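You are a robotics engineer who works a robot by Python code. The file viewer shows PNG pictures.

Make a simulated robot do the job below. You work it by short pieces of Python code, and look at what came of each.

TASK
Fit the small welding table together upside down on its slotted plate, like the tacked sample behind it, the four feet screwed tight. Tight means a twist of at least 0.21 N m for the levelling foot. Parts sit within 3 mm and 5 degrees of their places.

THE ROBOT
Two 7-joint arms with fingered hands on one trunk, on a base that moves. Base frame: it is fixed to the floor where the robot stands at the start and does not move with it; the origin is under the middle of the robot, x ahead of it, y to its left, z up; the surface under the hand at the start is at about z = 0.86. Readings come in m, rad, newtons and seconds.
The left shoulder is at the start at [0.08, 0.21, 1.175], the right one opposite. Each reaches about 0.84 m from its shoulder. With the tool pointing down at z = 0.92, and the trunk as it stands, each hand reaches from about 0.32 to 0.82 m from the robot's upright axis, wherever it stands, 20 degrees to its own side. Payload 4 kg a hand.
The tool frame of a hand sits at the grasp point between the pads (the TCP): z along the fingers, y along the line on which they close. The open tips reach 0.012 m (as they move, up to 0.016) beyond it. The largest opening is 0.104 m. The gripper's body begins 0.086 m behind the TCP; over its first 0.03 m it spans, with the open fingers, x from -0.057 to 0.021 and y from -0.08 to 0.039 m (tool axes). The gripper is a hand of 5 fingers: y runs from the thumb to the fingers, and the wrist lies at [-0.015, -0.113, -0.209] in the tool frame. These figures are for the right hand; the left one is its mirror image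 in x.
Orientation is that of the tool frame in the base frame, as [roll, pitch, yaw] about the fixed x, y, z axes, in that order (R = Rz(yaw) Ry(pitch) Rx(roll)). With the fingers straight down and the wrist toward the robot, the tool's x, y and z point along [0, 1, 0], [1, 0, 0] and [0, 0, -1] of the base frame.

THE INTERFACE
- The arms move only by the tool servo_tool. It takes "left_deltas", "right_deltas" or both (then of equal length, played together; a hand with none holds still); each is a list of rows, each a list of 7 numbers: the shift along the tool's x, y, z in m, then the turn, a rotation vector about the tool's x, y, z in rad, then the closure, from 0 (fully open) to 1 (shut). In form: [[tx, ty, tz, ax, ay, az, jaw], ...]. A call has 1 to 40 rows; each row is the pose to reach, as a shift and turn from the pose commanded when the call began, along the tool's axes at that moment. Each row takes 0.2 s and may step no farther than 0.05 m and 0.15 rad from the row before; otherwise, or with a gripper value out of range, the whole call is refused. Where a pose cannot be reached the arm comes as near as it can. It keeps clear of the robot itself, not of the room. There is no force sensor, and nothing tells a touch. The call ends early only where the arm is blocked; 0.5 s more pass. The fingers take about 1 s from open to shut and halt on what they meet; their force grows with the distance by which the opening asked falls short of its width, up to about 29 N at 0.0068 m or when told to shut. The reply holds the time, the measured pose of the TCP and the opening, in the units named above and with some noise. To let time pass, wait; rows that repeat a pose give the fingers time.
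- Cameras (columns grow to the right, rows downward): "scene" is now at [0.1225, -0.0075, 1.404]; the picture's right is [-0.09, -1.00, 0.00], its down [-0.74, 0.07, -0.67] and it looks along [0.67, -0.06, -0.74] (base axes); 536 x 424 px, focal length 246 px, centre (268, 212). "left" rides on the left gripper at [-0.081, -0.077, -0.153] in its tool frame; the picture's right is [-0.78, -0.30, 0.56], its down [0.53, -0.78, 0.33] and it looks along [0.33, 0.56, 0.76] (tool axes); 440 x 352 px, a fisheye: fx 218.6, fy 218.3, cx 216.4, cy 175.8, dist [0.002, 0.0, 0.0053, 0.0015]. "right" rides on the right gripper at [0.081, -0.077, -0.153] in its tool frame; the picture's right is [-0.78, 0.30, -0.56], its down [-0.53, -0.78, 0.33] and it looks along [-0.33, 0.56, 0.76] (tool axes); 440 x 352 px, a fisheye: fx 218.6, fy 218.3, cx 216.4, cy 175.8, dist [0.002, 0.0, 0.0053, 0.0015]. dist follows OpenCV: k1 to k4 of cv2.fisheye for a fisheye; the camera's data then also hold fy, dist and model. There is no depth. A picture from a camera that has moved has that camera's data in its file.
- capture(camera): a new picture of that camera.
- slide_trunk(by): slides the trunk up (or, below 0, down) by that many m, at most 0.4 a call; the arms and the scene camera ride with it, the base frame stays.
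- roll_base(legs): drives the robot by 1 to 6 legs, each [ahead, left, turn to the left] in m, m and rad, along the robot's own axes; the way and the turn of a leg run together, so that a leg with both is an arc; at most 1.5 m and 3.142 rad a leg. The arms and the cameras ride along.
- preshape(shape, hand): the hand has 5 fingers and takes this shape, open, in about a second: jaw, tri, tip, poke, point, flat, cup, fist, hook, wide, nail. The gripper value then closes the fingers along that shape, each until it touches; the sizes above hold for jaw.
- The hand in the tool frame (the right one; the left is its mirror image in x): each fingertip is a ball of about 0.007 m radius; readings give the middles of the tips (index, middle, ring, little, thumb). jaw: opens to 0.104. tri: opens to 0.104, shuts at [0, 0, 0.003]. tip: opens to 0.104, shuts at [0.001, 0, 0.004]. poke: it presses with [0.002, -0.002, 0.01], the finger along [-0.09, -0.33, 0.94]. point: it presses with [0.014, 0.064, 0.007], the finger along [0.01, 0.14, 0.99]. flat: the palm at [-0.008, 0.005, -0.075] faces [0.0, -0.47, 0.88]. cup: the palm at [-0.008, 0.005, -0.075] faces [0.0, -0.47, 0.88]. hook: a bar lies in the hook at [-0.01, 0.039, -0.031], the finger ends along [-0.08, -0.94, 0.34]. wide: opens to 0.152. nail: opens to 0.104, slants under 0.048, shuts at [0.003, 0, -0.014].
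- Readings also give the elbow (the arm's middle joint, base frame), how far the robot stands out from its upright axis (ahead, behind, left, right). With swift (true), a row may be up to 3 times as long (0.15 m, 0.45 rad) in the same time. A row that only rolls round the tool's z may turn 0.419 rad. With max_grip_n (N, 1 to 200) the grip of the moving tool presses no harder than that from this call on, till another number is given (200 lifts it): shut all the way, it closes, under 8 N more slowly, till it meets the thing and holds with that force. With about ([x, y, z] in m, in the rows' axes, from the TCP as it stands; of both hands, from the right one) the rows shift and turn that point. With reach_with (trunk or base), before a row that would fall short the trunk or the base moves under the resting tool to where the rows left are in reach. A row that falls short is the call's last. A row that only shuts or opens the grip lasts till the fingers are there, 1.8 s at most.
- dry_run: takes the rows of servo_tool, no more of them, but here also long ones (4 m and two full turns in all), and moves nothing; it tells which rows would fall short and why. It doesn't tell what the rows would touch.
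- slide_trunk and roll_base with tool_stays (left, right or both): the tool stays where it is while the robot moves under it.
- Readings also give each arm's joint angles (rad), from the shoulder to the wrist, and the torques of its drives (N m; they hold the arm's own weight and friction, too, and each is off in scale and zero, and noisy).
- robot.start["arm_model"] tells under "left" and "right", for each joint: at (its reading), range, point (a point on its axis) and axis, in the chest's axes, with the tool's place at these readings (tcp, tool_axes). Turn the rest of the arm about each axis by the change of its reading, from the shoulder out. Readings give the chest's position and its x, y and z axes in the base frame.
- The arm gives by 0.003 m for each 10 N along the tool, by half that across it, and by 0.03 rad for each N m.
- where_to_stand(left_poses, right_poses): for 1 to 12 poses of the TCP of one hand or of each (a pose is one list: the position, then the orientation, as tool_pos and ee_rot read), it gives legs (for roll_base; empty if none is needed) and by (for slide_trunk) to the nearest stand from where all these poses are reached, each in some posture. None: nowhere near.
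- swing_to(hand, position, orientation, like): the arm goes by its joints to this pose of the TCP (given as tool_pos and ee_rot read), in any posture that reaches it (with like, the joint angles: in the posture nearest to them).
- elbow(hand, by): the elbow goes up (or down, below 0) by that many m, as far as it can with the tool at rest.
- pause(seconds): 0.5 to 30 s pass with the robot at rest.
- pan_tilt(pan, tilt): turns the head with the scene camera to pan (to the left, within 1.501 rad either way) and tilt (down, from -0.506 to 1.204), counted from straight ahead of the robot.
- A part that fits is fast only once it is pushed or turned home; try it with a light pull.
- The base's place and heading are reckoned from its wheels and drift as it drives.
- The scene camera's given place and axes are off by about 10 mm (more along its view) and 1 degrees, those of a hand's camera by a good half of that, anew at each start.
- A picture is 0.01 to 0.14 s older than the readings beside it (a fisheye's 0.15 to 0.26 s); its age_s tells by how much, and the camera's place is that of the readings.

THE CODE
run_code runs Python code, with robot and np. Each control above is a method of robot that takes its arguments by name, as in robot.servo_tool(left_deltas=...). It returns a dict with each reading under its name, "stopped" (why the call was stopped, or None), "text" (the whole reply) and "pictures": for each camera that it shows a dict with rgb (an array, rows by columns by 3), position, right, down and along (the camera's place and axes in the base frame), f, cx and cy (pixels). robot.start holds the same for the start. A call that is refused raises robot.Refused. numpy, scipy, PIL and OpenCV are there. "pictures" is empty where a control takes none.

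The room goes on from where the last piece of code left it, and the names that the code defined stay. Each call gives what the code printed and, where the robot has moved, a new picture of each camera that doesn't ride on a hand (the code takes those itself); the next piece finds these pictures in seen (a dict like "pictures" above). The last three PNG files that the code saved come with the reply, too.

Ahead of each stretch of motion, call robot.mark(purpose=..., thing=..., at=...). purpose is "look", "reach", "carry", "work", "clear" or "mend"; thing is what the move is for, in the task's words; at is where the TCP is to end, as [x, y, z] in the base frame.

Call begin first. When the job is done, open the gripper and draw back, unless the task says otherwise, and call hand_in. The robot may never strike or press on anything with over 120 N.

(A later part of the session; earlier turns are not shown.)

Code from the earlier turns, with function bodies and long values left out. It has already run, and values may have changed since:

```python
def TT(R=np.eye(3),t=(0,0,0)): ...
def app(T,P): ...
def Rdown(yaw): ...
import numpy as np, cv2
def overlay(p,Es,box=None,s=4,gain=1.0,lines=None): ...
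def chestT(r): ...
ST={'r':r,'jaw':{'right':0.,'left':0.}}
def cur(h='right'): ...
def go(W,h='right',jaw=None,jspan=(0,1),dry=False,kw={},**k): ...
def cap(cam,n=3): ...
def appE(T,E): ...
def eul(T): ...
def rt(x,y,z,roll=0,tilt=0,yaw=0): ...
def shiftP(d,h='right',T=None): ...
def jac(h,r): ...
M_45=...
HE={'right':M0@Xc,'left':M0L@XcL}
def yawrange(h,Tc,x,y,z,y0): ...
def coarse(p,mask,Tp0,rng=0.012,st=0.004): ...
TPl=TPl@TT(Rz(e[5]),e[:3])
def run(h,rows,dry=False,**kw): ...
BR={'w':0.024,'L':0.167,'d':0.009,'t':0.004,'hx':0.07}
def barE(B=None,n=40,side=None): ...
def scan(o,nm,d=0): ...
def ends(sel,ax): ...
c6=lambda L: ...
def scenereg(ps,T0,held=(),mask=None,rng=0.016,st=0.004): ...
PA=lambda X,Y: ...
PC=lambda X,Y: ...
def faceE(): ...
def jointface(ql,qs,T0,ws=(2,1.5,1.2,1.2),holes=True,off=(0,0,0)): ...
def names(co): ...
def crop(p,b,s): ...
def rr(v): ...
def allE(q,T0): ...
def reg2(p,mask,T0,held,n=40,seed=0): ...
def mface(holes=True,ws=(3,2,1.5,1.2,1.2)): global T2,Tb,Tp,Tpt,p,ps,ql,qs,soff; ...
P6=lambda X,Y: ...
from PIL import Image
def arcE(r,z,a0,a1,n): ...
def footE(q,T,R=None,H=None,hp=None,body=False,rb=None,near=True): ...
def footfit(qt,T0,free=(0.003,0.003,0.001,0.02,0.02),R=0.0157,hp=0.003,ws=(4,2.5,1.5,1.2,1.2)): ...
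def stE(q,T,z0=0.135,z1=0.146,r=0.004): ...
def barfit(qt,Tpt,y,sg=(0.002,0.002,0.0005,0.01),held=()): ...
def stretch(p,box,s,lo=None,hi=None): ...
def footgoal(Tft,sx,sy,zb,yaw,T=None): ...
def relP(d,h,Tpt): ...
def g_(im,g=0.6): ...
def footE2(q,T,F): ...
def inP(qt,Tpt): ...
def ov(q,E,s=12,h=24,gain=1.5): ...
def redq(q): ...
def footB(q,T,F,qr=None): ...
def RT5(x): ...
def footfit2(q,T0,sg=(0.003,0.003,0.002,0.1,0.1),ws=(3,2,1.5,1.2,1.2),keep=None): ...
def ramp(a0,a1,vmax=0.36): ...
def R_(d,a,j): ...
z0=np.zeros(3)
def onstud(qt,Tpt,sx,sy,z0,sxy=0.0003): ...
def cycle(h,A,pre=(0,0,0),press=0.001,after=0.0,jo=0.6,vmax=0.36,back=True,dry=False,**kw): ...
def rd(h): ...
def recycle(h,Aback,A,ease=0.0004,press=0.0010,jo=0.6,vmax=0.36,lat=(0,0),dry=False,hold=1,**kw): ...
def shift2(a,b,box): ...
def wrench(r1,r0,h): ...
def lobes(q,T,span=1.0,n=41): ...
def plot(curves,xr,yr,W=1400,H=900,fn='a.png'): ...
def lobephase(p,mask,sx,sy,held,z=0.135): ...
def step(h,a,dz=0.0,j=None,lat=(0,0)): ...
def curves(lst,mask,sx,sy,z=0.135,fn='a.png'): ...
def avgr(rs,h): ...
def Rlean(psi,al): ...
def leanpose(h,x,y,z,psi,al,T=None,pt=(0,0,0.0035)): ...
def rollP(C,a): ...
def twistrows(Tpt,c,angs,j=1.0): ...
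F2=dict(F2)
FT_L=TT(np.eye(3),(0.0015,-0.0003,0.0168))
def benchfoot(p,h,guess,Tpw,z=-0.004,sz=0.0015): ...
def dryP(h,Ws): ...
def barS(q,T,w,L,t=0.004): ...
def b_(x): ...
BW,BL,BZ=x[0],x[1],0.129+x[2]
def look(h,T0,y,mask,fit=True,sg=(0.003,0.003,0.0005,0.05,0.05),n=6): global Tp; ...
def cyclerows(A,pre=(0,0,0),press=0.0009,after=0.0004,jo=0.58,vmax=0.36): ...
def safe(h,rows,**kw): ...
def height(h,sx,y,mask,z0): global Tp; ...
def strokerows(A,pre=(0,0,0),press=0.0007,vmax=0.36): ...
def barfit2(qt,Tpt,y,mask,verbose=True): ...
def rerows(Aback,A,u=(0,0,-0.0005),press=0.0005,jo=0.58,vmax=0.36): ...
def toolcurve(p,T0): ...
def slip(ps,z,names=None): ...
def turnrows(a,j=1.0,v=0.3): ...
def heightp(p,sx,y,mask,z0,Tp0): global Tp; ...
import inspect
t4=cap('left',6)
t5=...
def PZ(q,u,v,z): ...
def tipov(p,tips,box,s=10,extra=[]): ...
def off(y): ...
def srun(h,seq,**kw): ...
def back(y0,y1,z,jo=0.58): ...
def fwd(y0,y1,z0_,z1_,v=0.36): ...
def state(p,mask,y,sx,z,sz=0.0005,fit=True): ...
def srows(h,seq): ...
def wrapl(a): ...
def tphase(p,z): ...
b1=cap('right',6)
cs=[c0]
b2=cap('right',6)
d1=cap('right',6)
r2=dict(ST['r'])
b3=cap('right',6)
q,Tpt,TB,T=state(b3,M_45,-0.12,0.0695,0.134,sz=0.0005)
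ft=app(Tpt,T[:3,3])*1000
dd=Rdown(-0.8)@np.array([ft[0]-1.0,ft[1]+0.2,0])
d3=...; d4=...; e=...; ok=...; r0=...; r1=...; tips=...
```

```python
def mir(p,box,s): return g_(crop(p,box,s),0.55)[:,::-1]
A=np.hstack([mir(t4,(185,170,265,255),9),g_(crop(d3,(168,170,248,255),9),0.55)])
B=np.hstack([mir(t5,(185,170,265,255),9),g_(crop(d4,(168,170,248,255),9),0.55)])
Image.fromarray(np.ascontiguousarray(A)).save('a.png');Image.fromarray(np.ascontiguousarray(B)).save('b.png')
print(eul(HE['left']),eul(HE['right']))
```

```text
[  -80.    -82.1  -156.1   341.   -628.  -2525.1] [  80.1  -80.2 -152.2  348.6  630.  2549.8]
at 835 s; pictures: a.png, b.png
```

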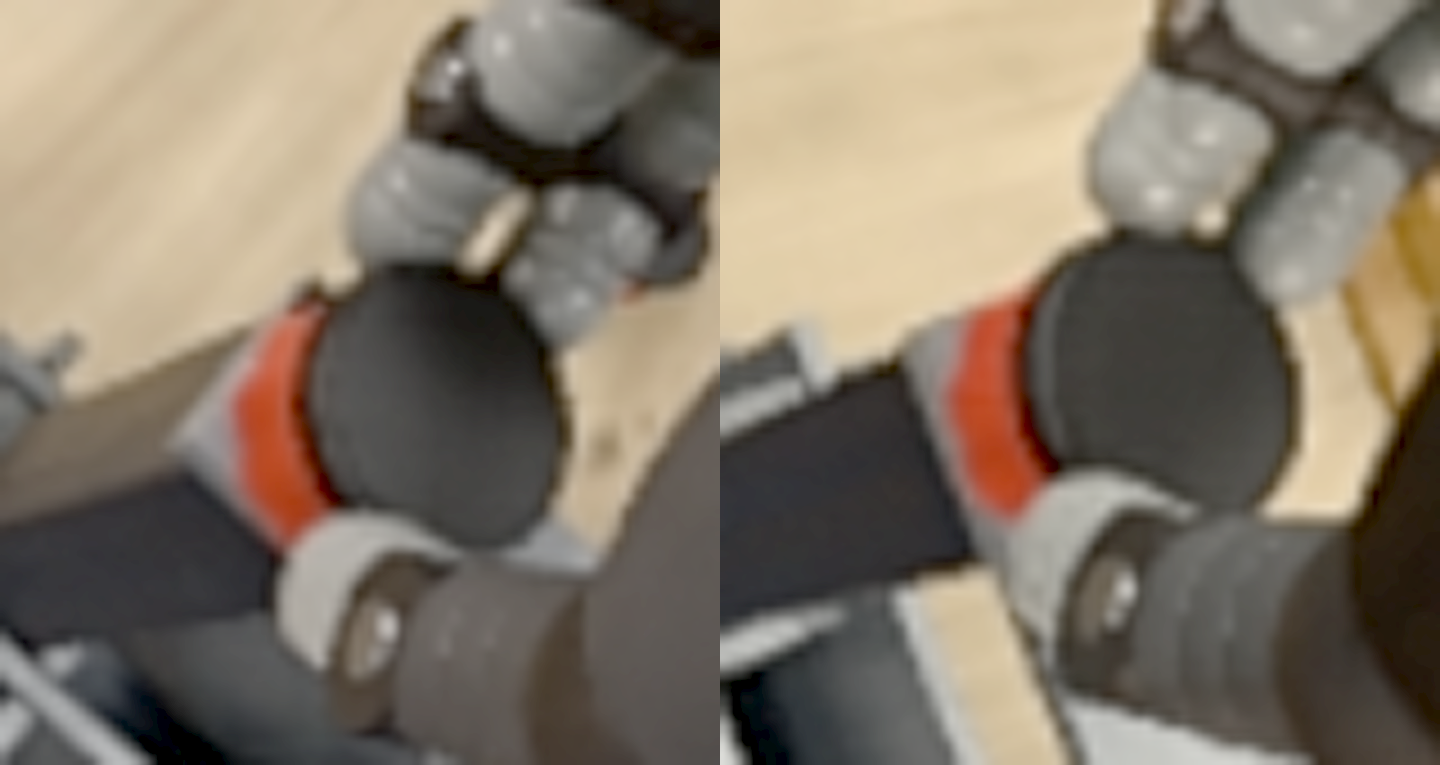

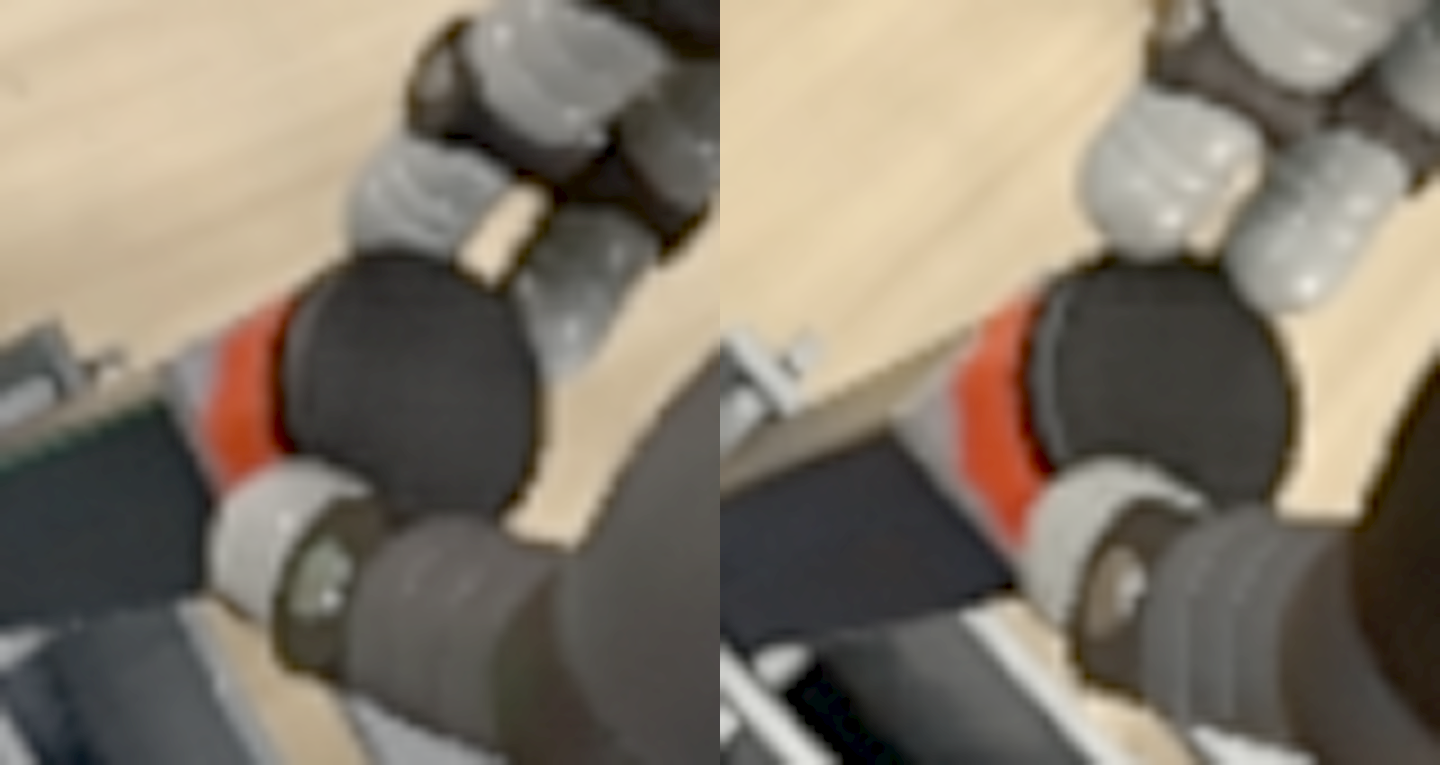

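```python
u=(-0.0023,0,0.003)
run('right',[R_(z0,0,0.58),R_((-0.0012,0,0.0015),-0.02,0.58),R_(u,-0.05,0.58),R_(u,-0.05,0.58)]);rd('right');r2=dict(ST['r'])
b4=cap('right',6);q,Tpt,TB,T=state(b4,M_45,-0.12,0.0695,0.134,sz=0.0005)
Image.fromarray(g_(overlay(q,[appE(TB,barE(dict(BR,w=BW,L=BL))),footE2(q,T,F2)],(163,175,253,260),9,1.0),0.6)).save('b.png')
curves([('b2',b2),('b3',b3),('b4',b4)],M_45,0.0695,-0.12,z=0.134)
```

```text
tips [[8.8, 29.1, 4.3], [-9.1, 28.8, 4.1], [-0.4, -30.2, 1.2]] tau [1.1, 11.31, -0.54, 5.61, -1.09, 0.1, 0.0] w 0.0443
frame 990 pts 0.22 px [ 5.1  0.   1.7 12.2 -7.4 13. ]
bar [0.4 1.1 0.4 3.7] [0.2 0.2 0.3 4.2] holes [[70.4, -118.6, 134.4], [-69.6, -119.2, 134.4]]
foot [  70.7 -118.9  134.5] in tool [ 2.1 -0.8 13.7] tool [  69.2 -120.3  148.2]
frame 1061 pts 0.25 px [ 4.1  1.9  2.5 13.9 -5.1  4.6]
51 pts 0.30 px
bar [0.8 0.4 0.4 6.1] [0.3 0.3 0.5 2.2] holes [[70.8, -119.2, 133.4], [-69.2, -120.0, 133.4]]
b2 foot [  70.2 -119.8  134.3] in tool [-0.   1.  17.1]
frame 1094 pts 0.21 px [ 5.4  2.   2.3  9.1 -6.5  1.8]
60 pts 0.25 px
bar [0.8 0.1 0.3 7.8] [0.2 0.3 0.5 2.3] holes [[70.8, -119.3, 133.3], [-69.2, -120.4, 133.3]]
b3 foot [  70.6 -119.9  134.3] in tool [ 1.   0.2 17.2]
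frame 990 pts 0.23 px [ 5.2  0.   1.7 11.8 -7.2 13.1]
55 pts 0.21 px
bar [-0.6  0.5  0.  10.2] [0.2 0.2 0.4 2.4] holes [[69.4, -118.8, 133.0], [-70.6, -120.2, 133.0]]
b4 foot [  70.5 -119.4  134.2] in tool [ 1.8 -0.5 13.9]
at 837 s; pictures: scene, b.png, a.png
```

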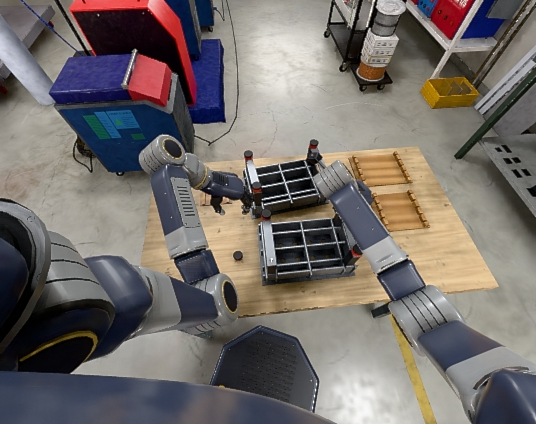

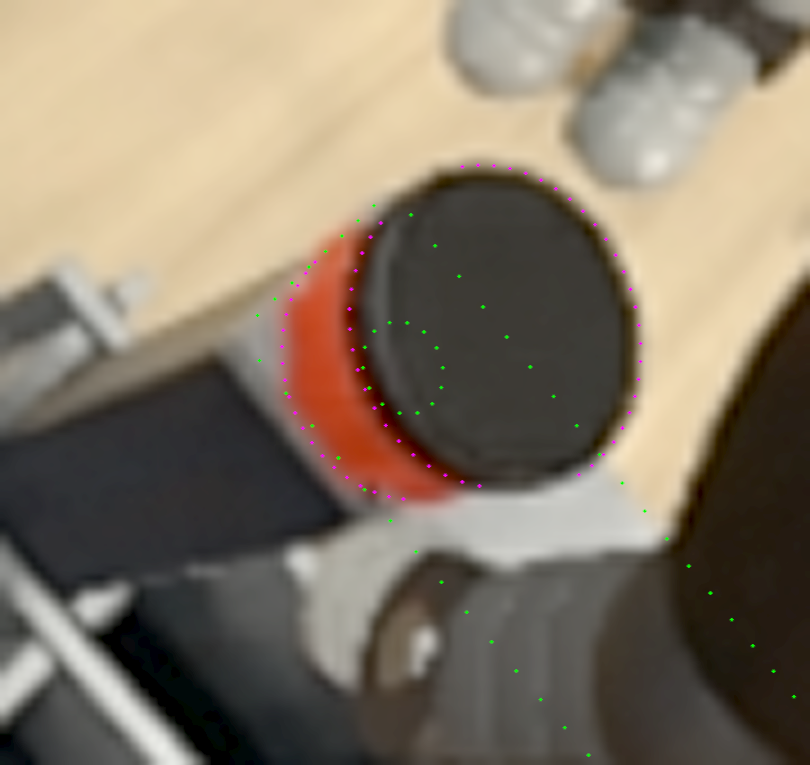

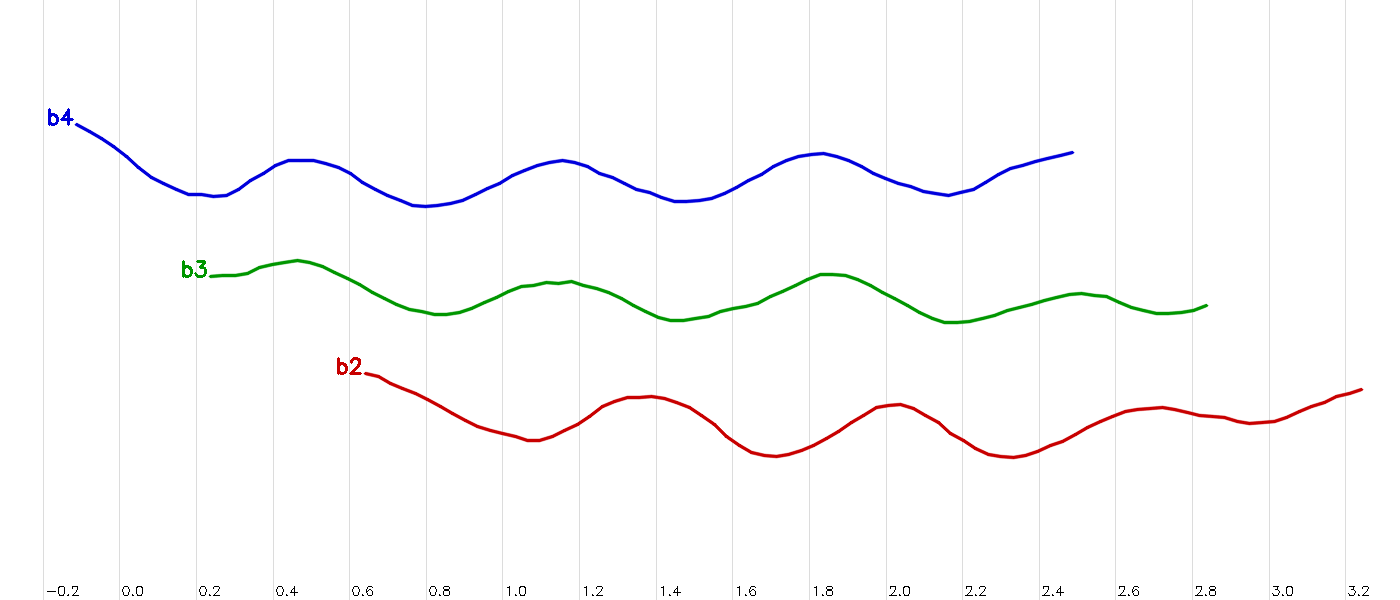

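```python
u=(-0.001,-0.0003,0)
run('right',[R_(u,0,0.62),R_(u,0,1.0),R_(u,0,1.0)],max_grip_n=25)
r0=dict(ST['r']);rd('right');d5=cap('right',6)
tips=np.array(r0['right_fingertips'])[[0,1,4]]*1000
ok=abs(tips[2,0])<3 and tips[2,1]<-15 and tips[0,1]>13 and tips[1,1]>13
print(ok)
if ok:
    run('right',[R_(z0,a,1.0) for a in (0.16,0.33,0.42,0.42)])
    r1=dict(ST['r']);rd('right');d6=cap('right',6);wrench(r1,r0,'right');wrench(r1,r2,'right')
    curves([('open',b4),('grip',d5),('twist',d6)],M_45,0.0695,-0.12,z=0.134)
    Image.fromarray(np.hstack([g_(crop(p,(160,170,260,265),5),0.7) for p in (b4,d5,d6)])).save('b.png')
```

```text
tips [[8.1, 19.3, 3.8], [-8.8, 19.1, 3.6], [0.1, -20.3, 2.9]] tau [0.45, 11.36, -0.15, 6.06, -1.1, 0.01, 0.02] w 0.0251
True
tips [[10.0, 17.7, 4.4], [-8.3, 20.3, 4.3], [-4.8, -19.3, 2.0]] tau [0.1, 12.3, -0.49, 5.44, -0.77, -1.14, 0.18] w 0.0216
F [-3.8  1.6  2.7] M [-0.02  0.07 -0.42] sdMz 0.09
F [-4.3  2.6  4. ] M [-0.04  0.06 -0.46] sdMz 0.09
frame 992 pts 0.22 px [ 5.1  0.   1.7 12.3 -7.9 13.7]
52 pts 0.21 px
bar [-0.5  0.5  0.  10.2] [0.2 0.3 0.4 2.4] holes [[69.5, -118.8, 133.0], [-70.5, -120.2, 133.0]]
open foot [  70.5 -119.3  134.2] in tool [ 1.8 -0.5 13.9]
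frame 1004 pts 0.22 px [ 7.2  1.   1.  11.8 -8.2  1.8]
55 pts 0.28 px
bar [0.2 0.5 0.1 9.6] [0.2 0.3 0.4 2.5] holes [[70.1, -118.8, 133.1], [-69.8, -120.2, 133.1]]
grip foot [  70.3 -119.5  134.2] in tool [ 3.5  0.3 13.6]
frame 899 pts 0.20 px [  7.3  -0.5   2.3   6.6 -10.5  -4. ]
37 pts 0.44 px
bar [ -0.5   1.1   0.1 -10.7] [0.3 0.3 0.4 2.6] holes [[69.5, -119.7, 133.1], [-70.5, -118.2, 133.1]]
twist foot [  70.4 -119.6  134. ] in tool [ 2.6  0.3 13.1]
at 840 s; pictures: scene, a.png, b.png
```

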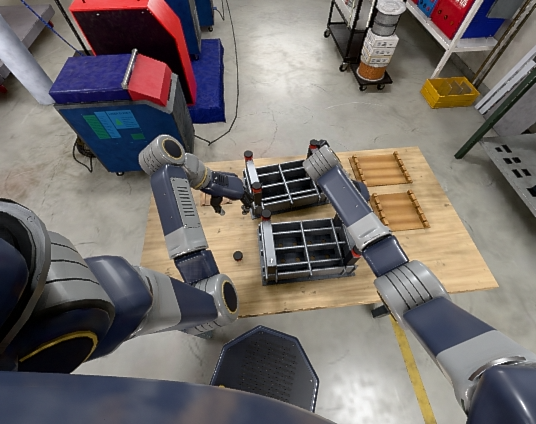

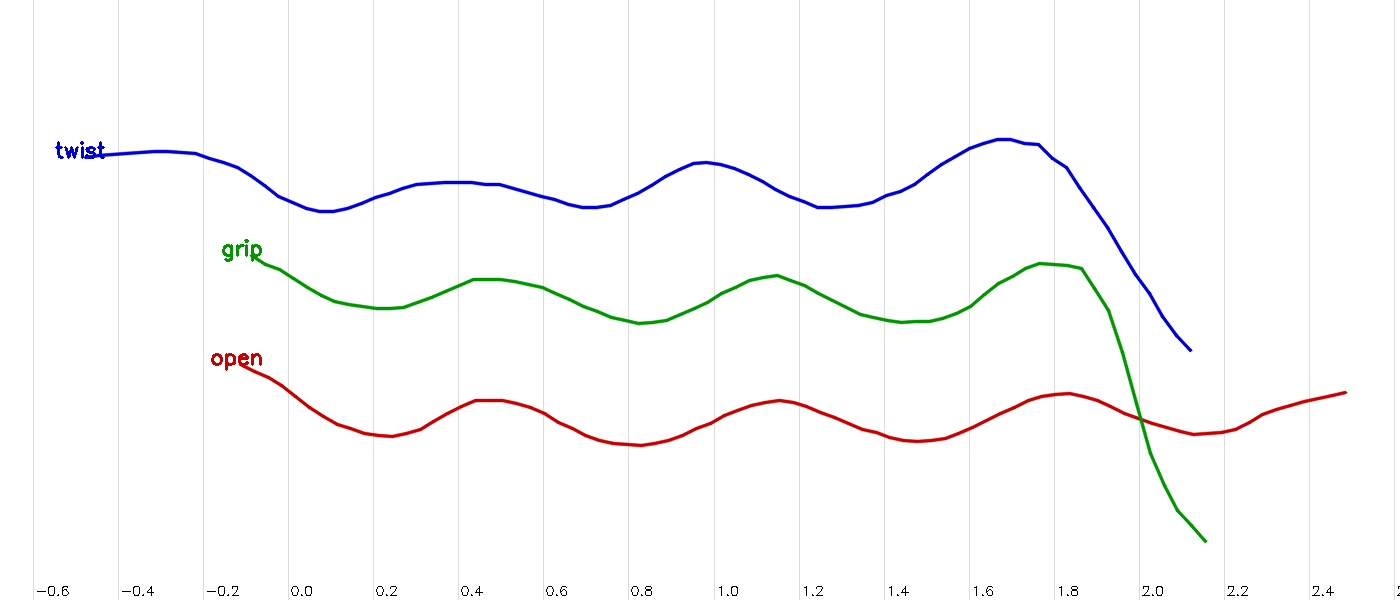

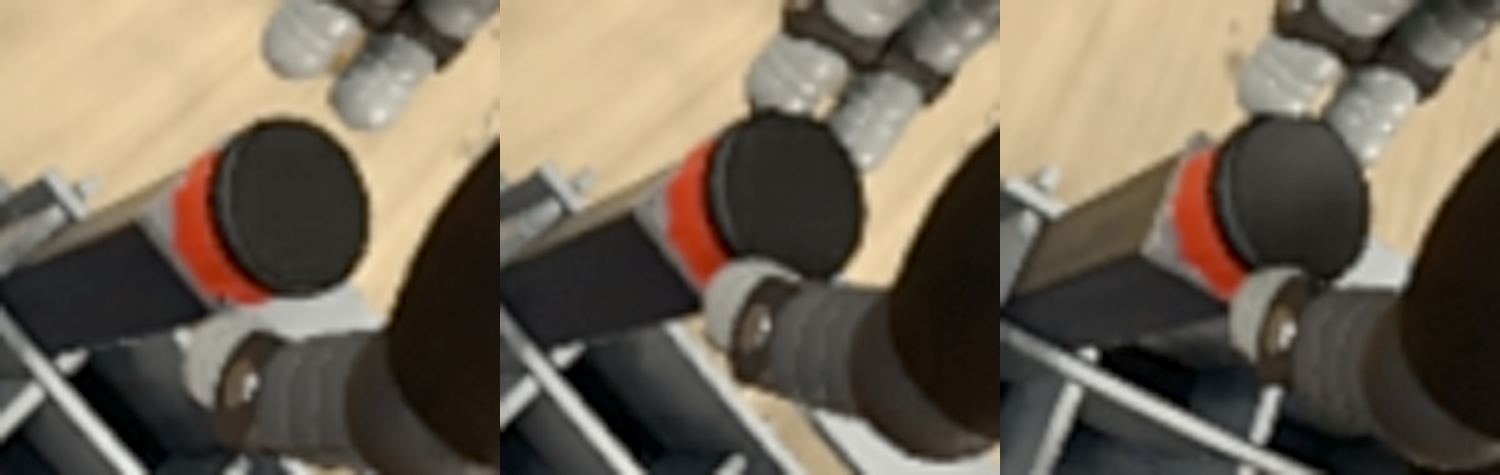

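```python
run('right',[R_(z0,a,1.0) for a in (0.1,0.2,0.2)],max_grip_n=28)
r1=dict(ST['r']);rd('right');d7=cap('right',6);wrench(r1,r0,'right');wrench(r1,r2,'right')
curves([('open',b4),('twist',d6),('twist2',d7)],M_45,0.0695,-0.12,z=0.134)
Image.fromarray(np.hstack([g_(crop(p,(160,170,260,265),5),0.7) for p in (d5,d6,d7)])).save('b.png')
```

```text
tips [[10.3, 18.1, 2.6], [-9.3, 20.3, 3.8], [-2.2, -18.5, 2.3]] tau [0.07, 12.15, -0.29, 5.15, -0.2, -2.06, 0.24] w 0.0213
F [-7.1  3.4  4.4] M [ 0.06  0.1  -0.67] sdMz 0.09
F [-7.5  4.3  5.6] M [ 0.03  0.08 -0.71] sdMz 0.09
frame 992 pts 0.23 px [ 5.2  0.   1.7 10.3 -9.5 13.2]
54 pts 0.20 px
bar [-0.3  0.4  0.1 11.5] [0.2 0.2 0.4 2.3] holes [[69.7, -118.8, 133.1], [-70.3, -120.4, 133.1]]
open foot [  70.8 -119.4  134.1] in tool [ 2.  -0.6 13.7]
frame 902 pts 0.20 px [  7.3  -0.5   2.3   5.  -11.4  -2.9]
35 pts 0.36 px
bar [ -0.4   1.2   0.1 -12.6] [0.3 0.3 0.4 2.6] holes [[69.6, -119.7, 133.1], [-70.4, -117.9, 133.1]]
twist foot [  70.4 -119.8  133.9] in tool [ 2.7  0.3 13. ]
frame 811 pts 0.23 px [ 10.9   1.1   2.7   4.7 -13.2 -23.1]
25 pts 0.17 px
bar [-0.6 -0.2 -0.  -0.5] [0.3 0.2 0.4 2.5] holes [[69.4, -120.3, 133.0], [-70.6, -120.2, 133.0]]
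twist2 foot [  70.4 -120.7  133.9] in tool [ 2.7  0.2 12.5]
at 840 s; pictures: scene, a.png, b.png
```

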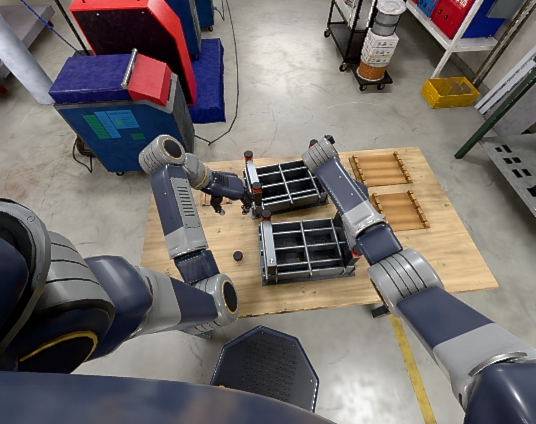

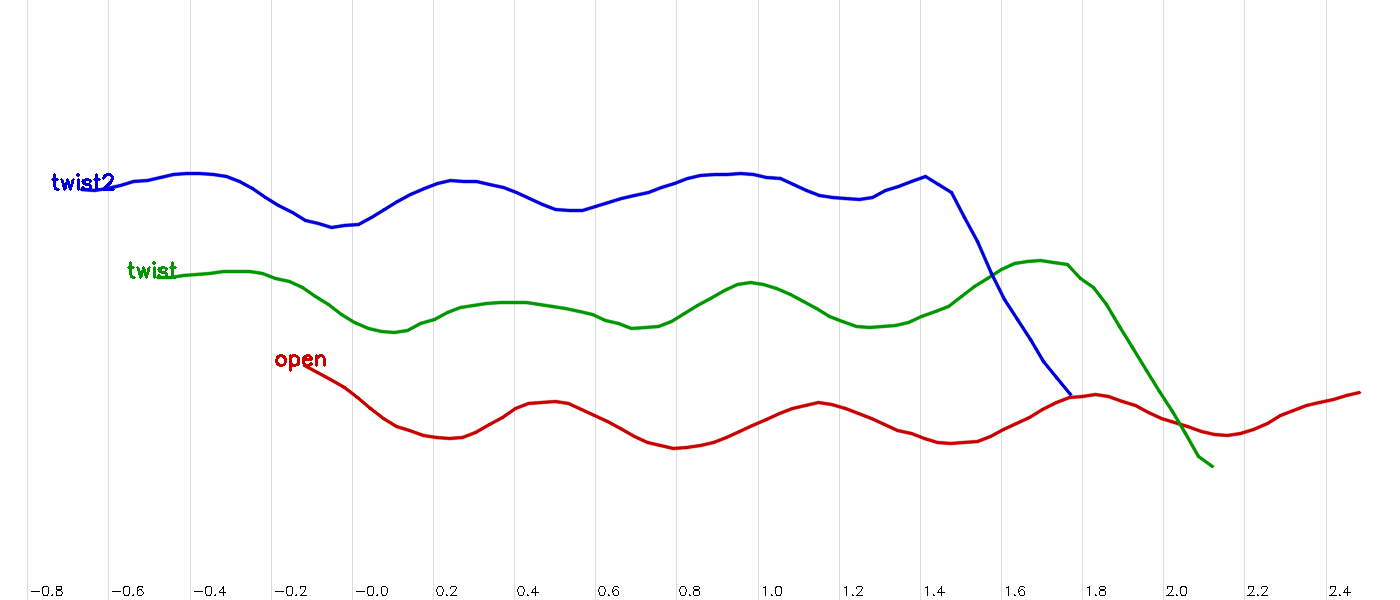

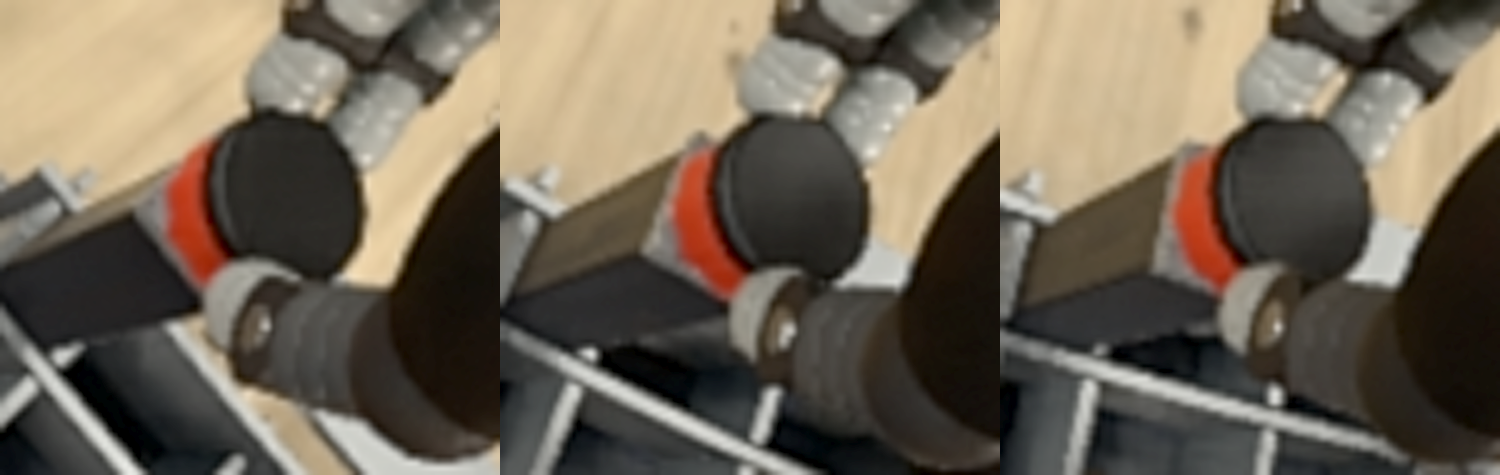

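```python
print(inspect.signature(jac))
for h,r in (('right',r1),('left',ST['r'])):
    J=jac(h,r);R=cur(h)[:3,:3]
    print(h);print(J.round(3))
    print('tool axes');print(np.c_[J[:,:3]@R,J[:,3:]@R].round(3))
```

```text
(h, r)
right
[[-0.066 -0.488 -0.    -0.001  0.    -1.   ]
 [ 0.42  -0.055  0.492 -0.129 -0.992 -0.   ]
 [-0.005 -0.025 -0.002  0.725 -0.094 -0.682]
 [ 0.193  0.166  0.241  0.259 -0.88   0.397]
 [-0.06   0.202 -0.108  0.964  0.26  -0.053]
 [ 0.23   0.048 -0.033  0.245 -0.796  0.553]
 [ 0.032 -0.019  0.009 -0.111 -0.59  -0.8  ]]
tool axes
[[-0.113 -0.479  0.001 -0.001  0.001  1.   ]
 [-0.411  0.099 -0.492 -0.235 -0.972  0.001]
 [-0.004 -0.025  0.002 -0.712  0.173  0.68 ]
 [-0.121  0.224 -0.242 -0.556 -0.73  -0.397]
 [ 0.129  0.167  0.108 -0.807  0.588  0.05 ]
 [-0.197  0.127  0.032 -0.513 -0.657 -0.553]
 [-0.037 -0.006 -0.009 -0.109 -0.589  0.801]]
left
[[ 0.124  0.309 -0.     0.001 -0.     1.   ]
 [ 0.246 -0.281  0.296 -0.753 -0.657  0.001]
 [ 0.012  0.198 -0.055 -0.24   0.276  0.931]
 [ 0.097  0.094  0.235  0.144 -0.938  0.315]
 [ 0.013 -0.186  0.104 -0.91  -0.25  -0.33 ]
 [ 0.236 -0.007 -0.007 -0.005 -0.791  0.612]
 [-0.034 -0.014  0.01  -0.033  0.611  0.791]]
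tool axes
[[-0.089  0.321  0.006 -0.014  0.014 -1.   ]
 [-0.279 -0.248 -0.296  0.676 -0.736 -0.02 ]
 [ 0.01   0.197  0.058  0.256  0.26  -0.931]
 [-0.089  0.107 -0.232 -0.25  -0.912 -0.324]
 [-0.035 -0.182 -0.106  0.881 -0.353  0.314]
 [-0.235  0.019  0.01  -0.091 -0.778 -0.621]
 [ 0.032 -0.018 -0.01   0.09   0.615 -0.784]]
at 840 s; pictures: none, as the robot has not moved
```

```python
robot.mark(purpose='clear',thing='levelling foot',at=[float(x) for x in shiftP((0,0,0.004))[:3,3]])
run('right',[R_(z0,0,0.55),R_((0,0,-0.003),0,0.55),R_((0,0,-0.004),0,0.55)],max_grip_n=25)
r3=dict(ST['r']);rd('right');b5=cap('right',6);wrench(r1,r3,'right')
curves([('b4',b4),('twist2',d7),('open',b5)],M_45,0.0695,-0.12,z=0.134)
Image.fromarray(np.hstack([g_(crop(p,(160,170,260,265),5),0.7) for p in (b4,d7,b5)])).save('b.png')
Tc=chestT(ST['r']);print(yawrange('right',Tc,-0.07,-0.12,0.15,-0.5),yawrange('right',Tc,0.07,0.12,0.15,0.3),yawrange('right',Tc,-0.07,0.12,0.15,0.3))
```

```text
tips [[9.1, 30.1, 3.8], [-8.1, 30.1, 4.2], [0.1, -32.4, 3.4]] tau [1.31, 12.98, -0.79, 5.23, -1.03, -0.41, 0.02] w 0.047
F [-6.   4.1  3.5] M [-0.01  0.02 -0.59] sdMz 0.09
frame 993 pts 0.22 px [ 5.3  0.1  1.8 10.9 -9.9 12. ]
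54 pts 0.20 px
bar [-0.1  0.4  0.  13. ] [0.2 0.2 0.4 2.4] holes [[69.9, -118.7, 133.0], [-70.1, -120.5, 133.0]]
b4 foot [  71.  -119.2  134.1] in tool [ 2.  -0.7 13.6]
frame 814 pts 0.24 px [ 10.7   1.1   2.6   5.3 -11.9 -21.8]
25 pts 0.12 px
bar [-0.9 -0.2 -0.  -2.2] [0.3 0.2 0.4 2.5] holes [[69.1, -120.3, 133.0], [-70.9, -120.0, 133.0]]
twist2 foot [  70.  -120.7  133.9] in tool [ 2.5  0.3 12.8]
frame 827 pts 0.22 px [  6.5  -1.8   4.9   8.7 -12.3  -2.9]
30 pts 0.34 px
bar [ 0.2  1.  -0.   9.5] [0.3 0.2 0.5 2.7] holes [[70.2, -118.3, 133.0], [-69.8, -119.7, 133.0]]
open foot [  70.9 -118.9  134.2] in tool [ 4.  -0.3 16. ]
[-1.5, 2.3] [-1.3, 1.9] [0.3, 3.7]
at 842 s; pictures: scene, a.png, b.png
```

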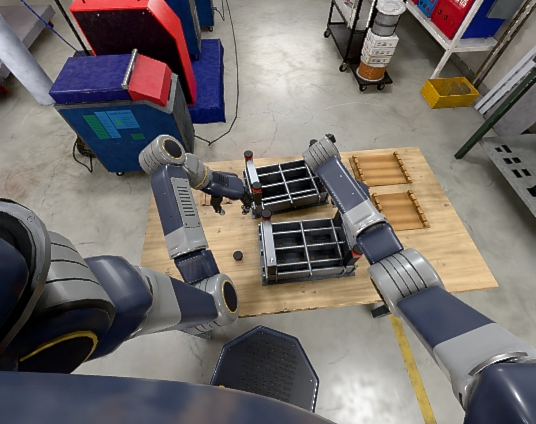

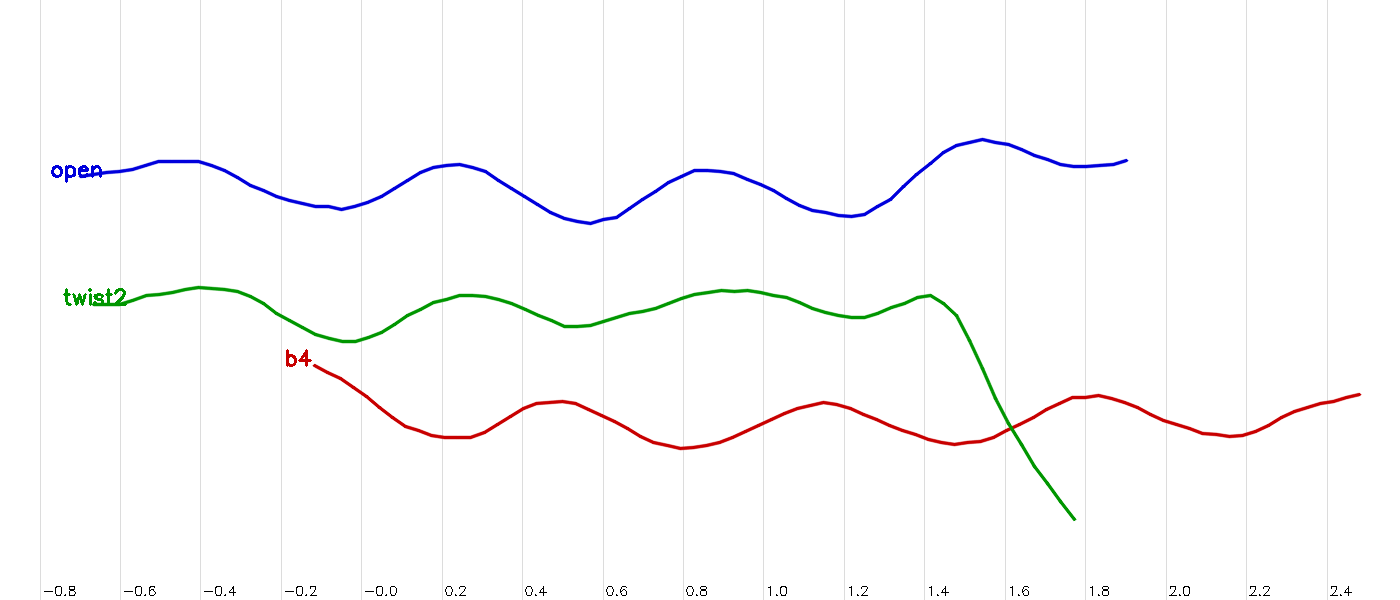

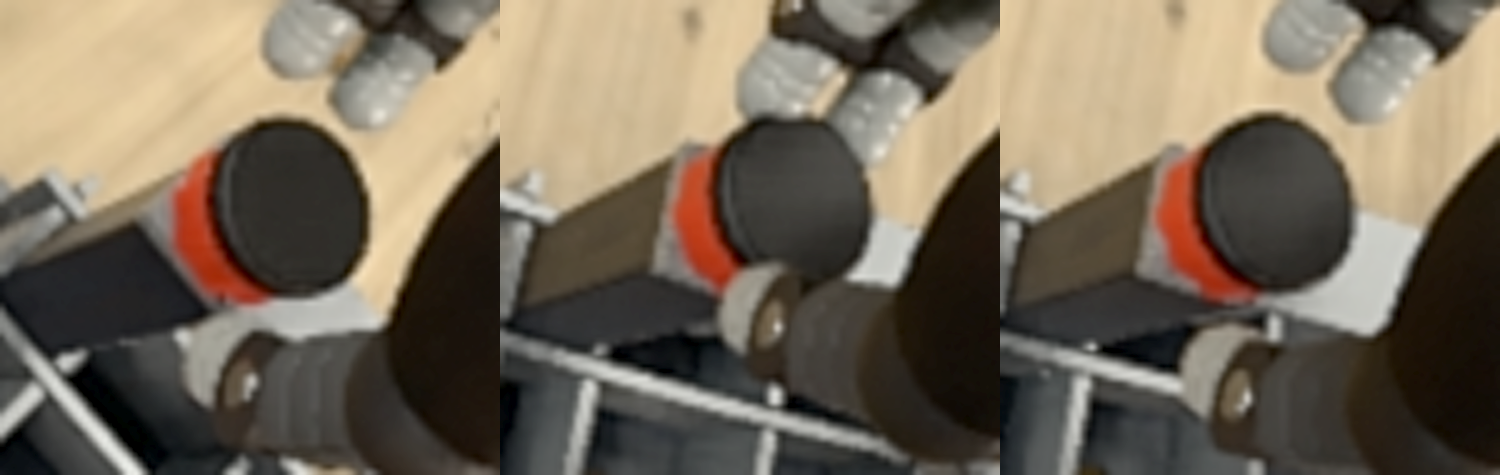

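```python
FT_R=FT_L.copy();FT_R[:3,3]=[0.0033,-0.0002,0.0137]
TpN=TPl@rt(0.004,0.002,0.002,0.006,-0.004,0)
G=footgoal(FT_R,-0.07,-0.12,0.134+0.02,-0.3,TpN)
W=[shiftP((0,0,0.035)),TT(t=(0,0,0.02))@G,G]
t=go(W,'right',jaw=0.55,dry=True,w=0.15,rad=0.02);print(t[:40])
robot.mark(purpose='reach',thing='levelling foot',at=[float(x) for x in footgoal(FT_R,-0.07,-0.12,0.134,-0.3,TpN)[:3,3]])
if t.startswith('every'):
    go(W,'right',jaw=0.55,w=0.15,rad=0.02);rd('right')
    p=cap('right',6);Tp=coarse(p,M_45,TpN,0.004,0.004)
    q,Tpt,TB,T=state(p,M_45,-0.12,-0.07,0.134);e0=p
    Image.fromarray(g_(overlay(q,[appE(TB,barE(dict(BR,w=BW,L=BL))),footE2(q,T,F2)],(153,175,253,270),8,1.0),0.6)).save('b.png')
    curves([('right',e0)],M_45,-0.07,-0.12,z=0.134)
```

```text
every row is in reach
right fingertips a
tips [[9.1, 30.1, 3.8], [-8.1, 30.1, 4.2], [0.1, -32.4, 3.4]] tau [0.72, 2.22, -1.79, 6.66, -0.18, 1.02, 0.11] w 0.047
coarse 2173 480 0.31
frame 1613 pts 0.23 px [ 4.4 -1.3 -2.   1.   1.2  3.3]
bar [-0.4 -0.5 -0.1 -5.4] [0.2 0.2 0.3 2.5] holes [[69.6, -120.9, 134.0], [-70.4, -120.1, 134.0]]
foot [ -70.1 -120.4  134.8] in tool [ 0.8  1.7 35. ] tool [ -72.  -120.7  169.8]
frame 1612 pts 0.23 px [ 4.3 -1.3 -1.9  1.5  3.5  3.4]
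73 pts 0.26 px
bar [ 0.2 -0.9  0.4 -5.2] [0.2 0.2 0.4 2.2] holes [[70.2, -121.2, 133.4], [-69.8, -120.5, 133.4]]
right foot [ -70.1 -120.6  134.3] in tool [ 0.6  2.  35.3]
at 845 s; pictures: scene, b.png, a.png
```

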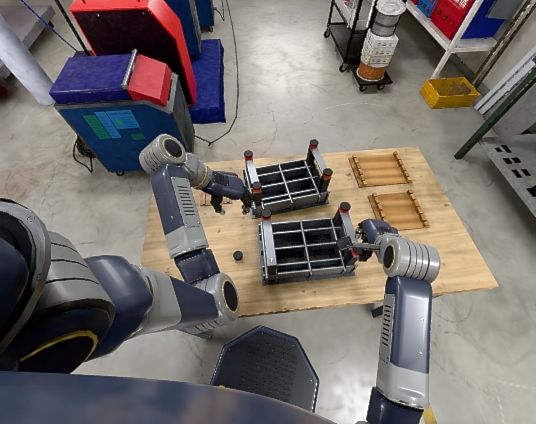

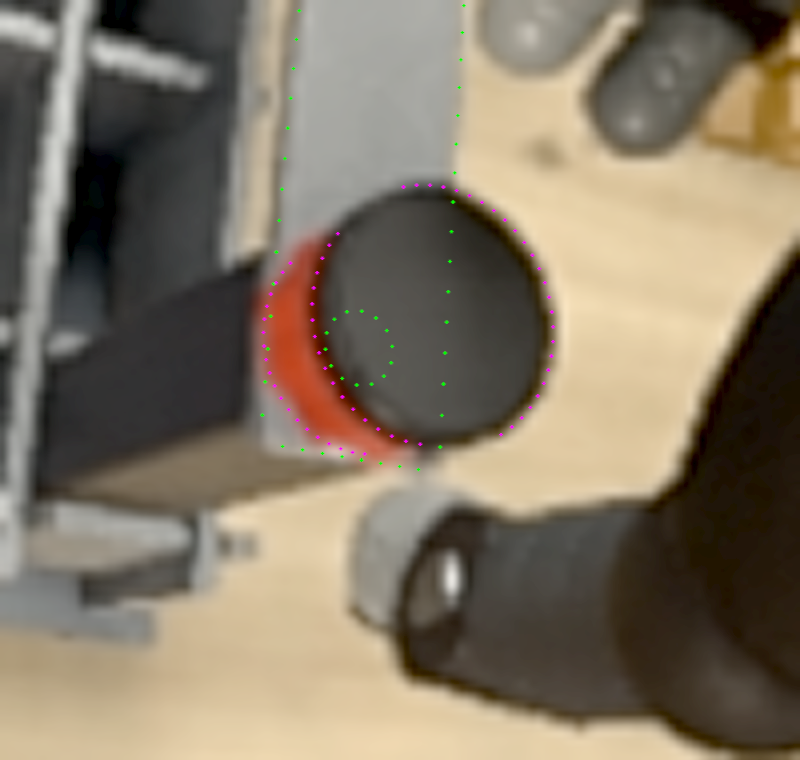

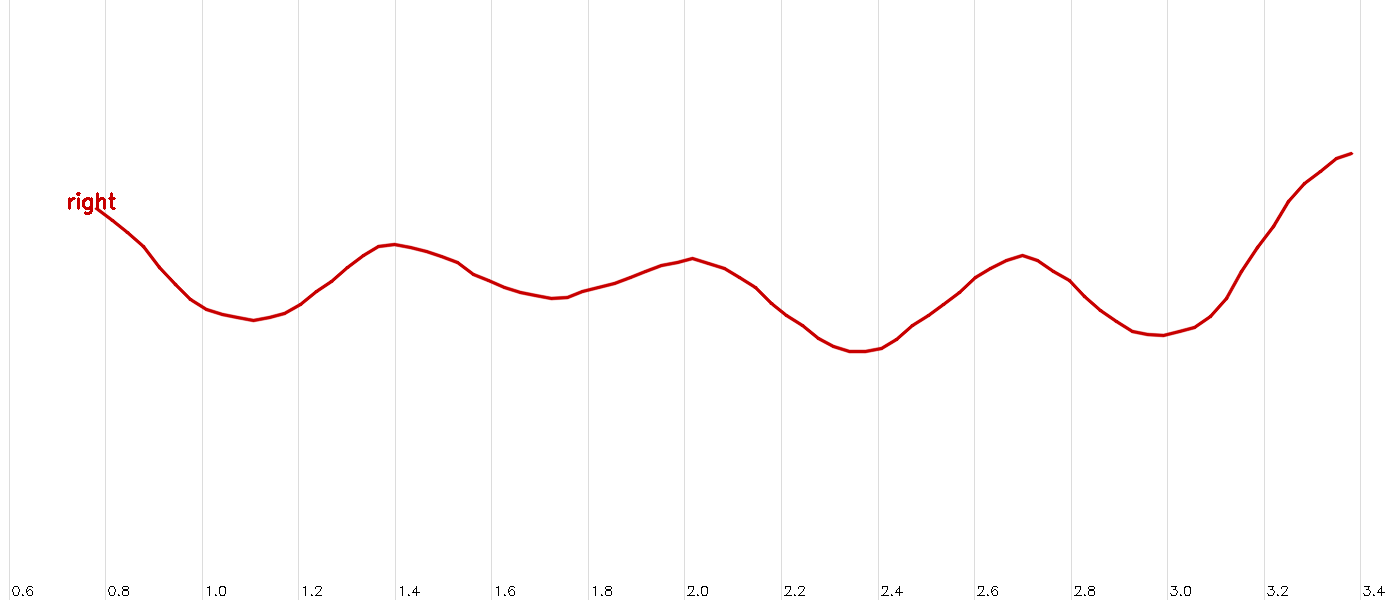

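```python
u=np.array([-0.0026,0.002,0.0216])
run('right',[R_(u*np.array([a,a,b]),0,j) for a,b,j in ((0.5,0.15,0.55),(1,0.5,0.56),(1,0.85,0.58),(1,0.99,0.6),(1,1,0.6))]);rd('right');r2=dict(ST['r'])
e1=cap('right',6);q,Tpt,TB,T=state(e1,M_45,-0.12,-0.07,0.134);ft=app(Tpt,T[:3,3])
u=ft-np.array([0.0032,-0.0002,0.0135]);print(u*1000)
if np.abs(u).max()<0.0025:
    robot.mark(purpose='work',thing='levelling foot',at=[float(x) for x in cur('right')[:3,3]])
    run('right',[R_(u,0,0.63),R_(u,0,1.0),R_(u,0,1.0)],max_grip_n=28)
    r0=dict(ST['r']);rd('right');e2=cap('right',6)
    tips=np.array(r0['right_fingertips'])[[0,1,4]]*1000
    ok=abs(tips[2,0])<3 and tips[2,1]<-15 and tips[0,1]>13 and tips[1,1]>13;print(ok)
    if ok:
        run('right',[R_(z0,a,1.0) for a in (0.16,0.33,0.45,0.45)])
        r1=dict(ST['r']);rd('right');e3=cap('right',6);wrench(r1,r0,'right');wrench(r1,r2,'right')
        curves([('open',e1),('grip',e2),('twist',e3)],M_45,-0.07,-0.12,z=0.134)
        Image.fromarray(np.hstack([g_(crop(p,(160,170,260,265),5),0.7) for p in (e1,e2,e3)])).save('b.png')
```

```text
tips [[8.7, 26.2, 4.0], [-9.0, 28.4, 3.9], [-0.6, -28.0, 3.0]] tau [0.64, 2.08, -2.29, 7.17, -0.09, 0.94, 0.05] w 0.0422
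frame 1465 pts 0.21 px [ 4.1 -1.8 -0.7  2.6  3.9  2.6]
bar [-0.8  0.1  0.  -2.1] [0.2 0.2 0.3 2.2] holes [[69.2, -120.1, 134.1], [-70.8, -119.8, 134.1]]
foot [ -70.3 -120.   134.6] in tool [ 4.2 -1.1 11.9] tool [ -70.6 -124.4  146.5]
[ 0.9836 -0.9096 -1.5937]
tips [[9.9, 18.8, 4.5], [-8.8, 19.4, 3.1], [-0.3, -19.6, 2.2]] tau [0.5, 2.58, -2.06, 7.52, 0.07, 1.0, 0.07] w 0.024
True
tips [[10.3, 17.3, 3.9], [-9.1, 19.8, 4.1], [-6.6, -19.4, 2.1]] tau [1.46, 2.48, -0.47, 7.71, -1.23, 0.19, 0.16] w 0.0208
F [-4.1 -2.8  1.7] M [-0.14 -0.01 -0.4 ] sdMz 0.09
F [-4.1 -2.6  2.5] M [-0.09 -0.   -0.38] sdMz 0.09
frame 1468 pts 0.21 px [ 4.1 -1.8 -0.7  2.8  4.2  2.6]
73 pts 0.30 px
bar [-0.  -0.3  0.5 -2.9] [0.2 0.2 0.4 2.1] holes [[70.0, -120.5, 133.5], [-70.0, -120.1, 133.5]]
open foot [ -70.2 -120.3  134.2] in tool [ 3.9 -0.8 12.2]
frame 1467 pts 0.21 px [ 3.7 -1.7  1.7  1.9  2.5  2.3]
70 pts 0.28 px
bar [-0.2 -0.4  0.3 -3.2] [0.2 0.2 0.4 2. ] holes [[69.8, -120.6, 133.3], [-70.2, -120.2, 133.3]]
grip foot [ -70.4 -120.2  134.3] in tool [ 3.6  0.1 12.8]
frame 1396 pts 0.22 px [ 6.7 -1.6  1.1  1.7 -1.1  3.5]
54 pts 0.18 px
bar [ 0.9  0.7 -0.   0.9] [0.3 0.2 0.4 1.5] holes [[70.9, -119.2, 133.0], [-69.1, -119.4, 133.0]]
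twist foot [ -70.3 -121.7  134.2] in tool [ 0.6  0.5 13.4]
at 849 s; pictures: scene, a.png, b.png
```

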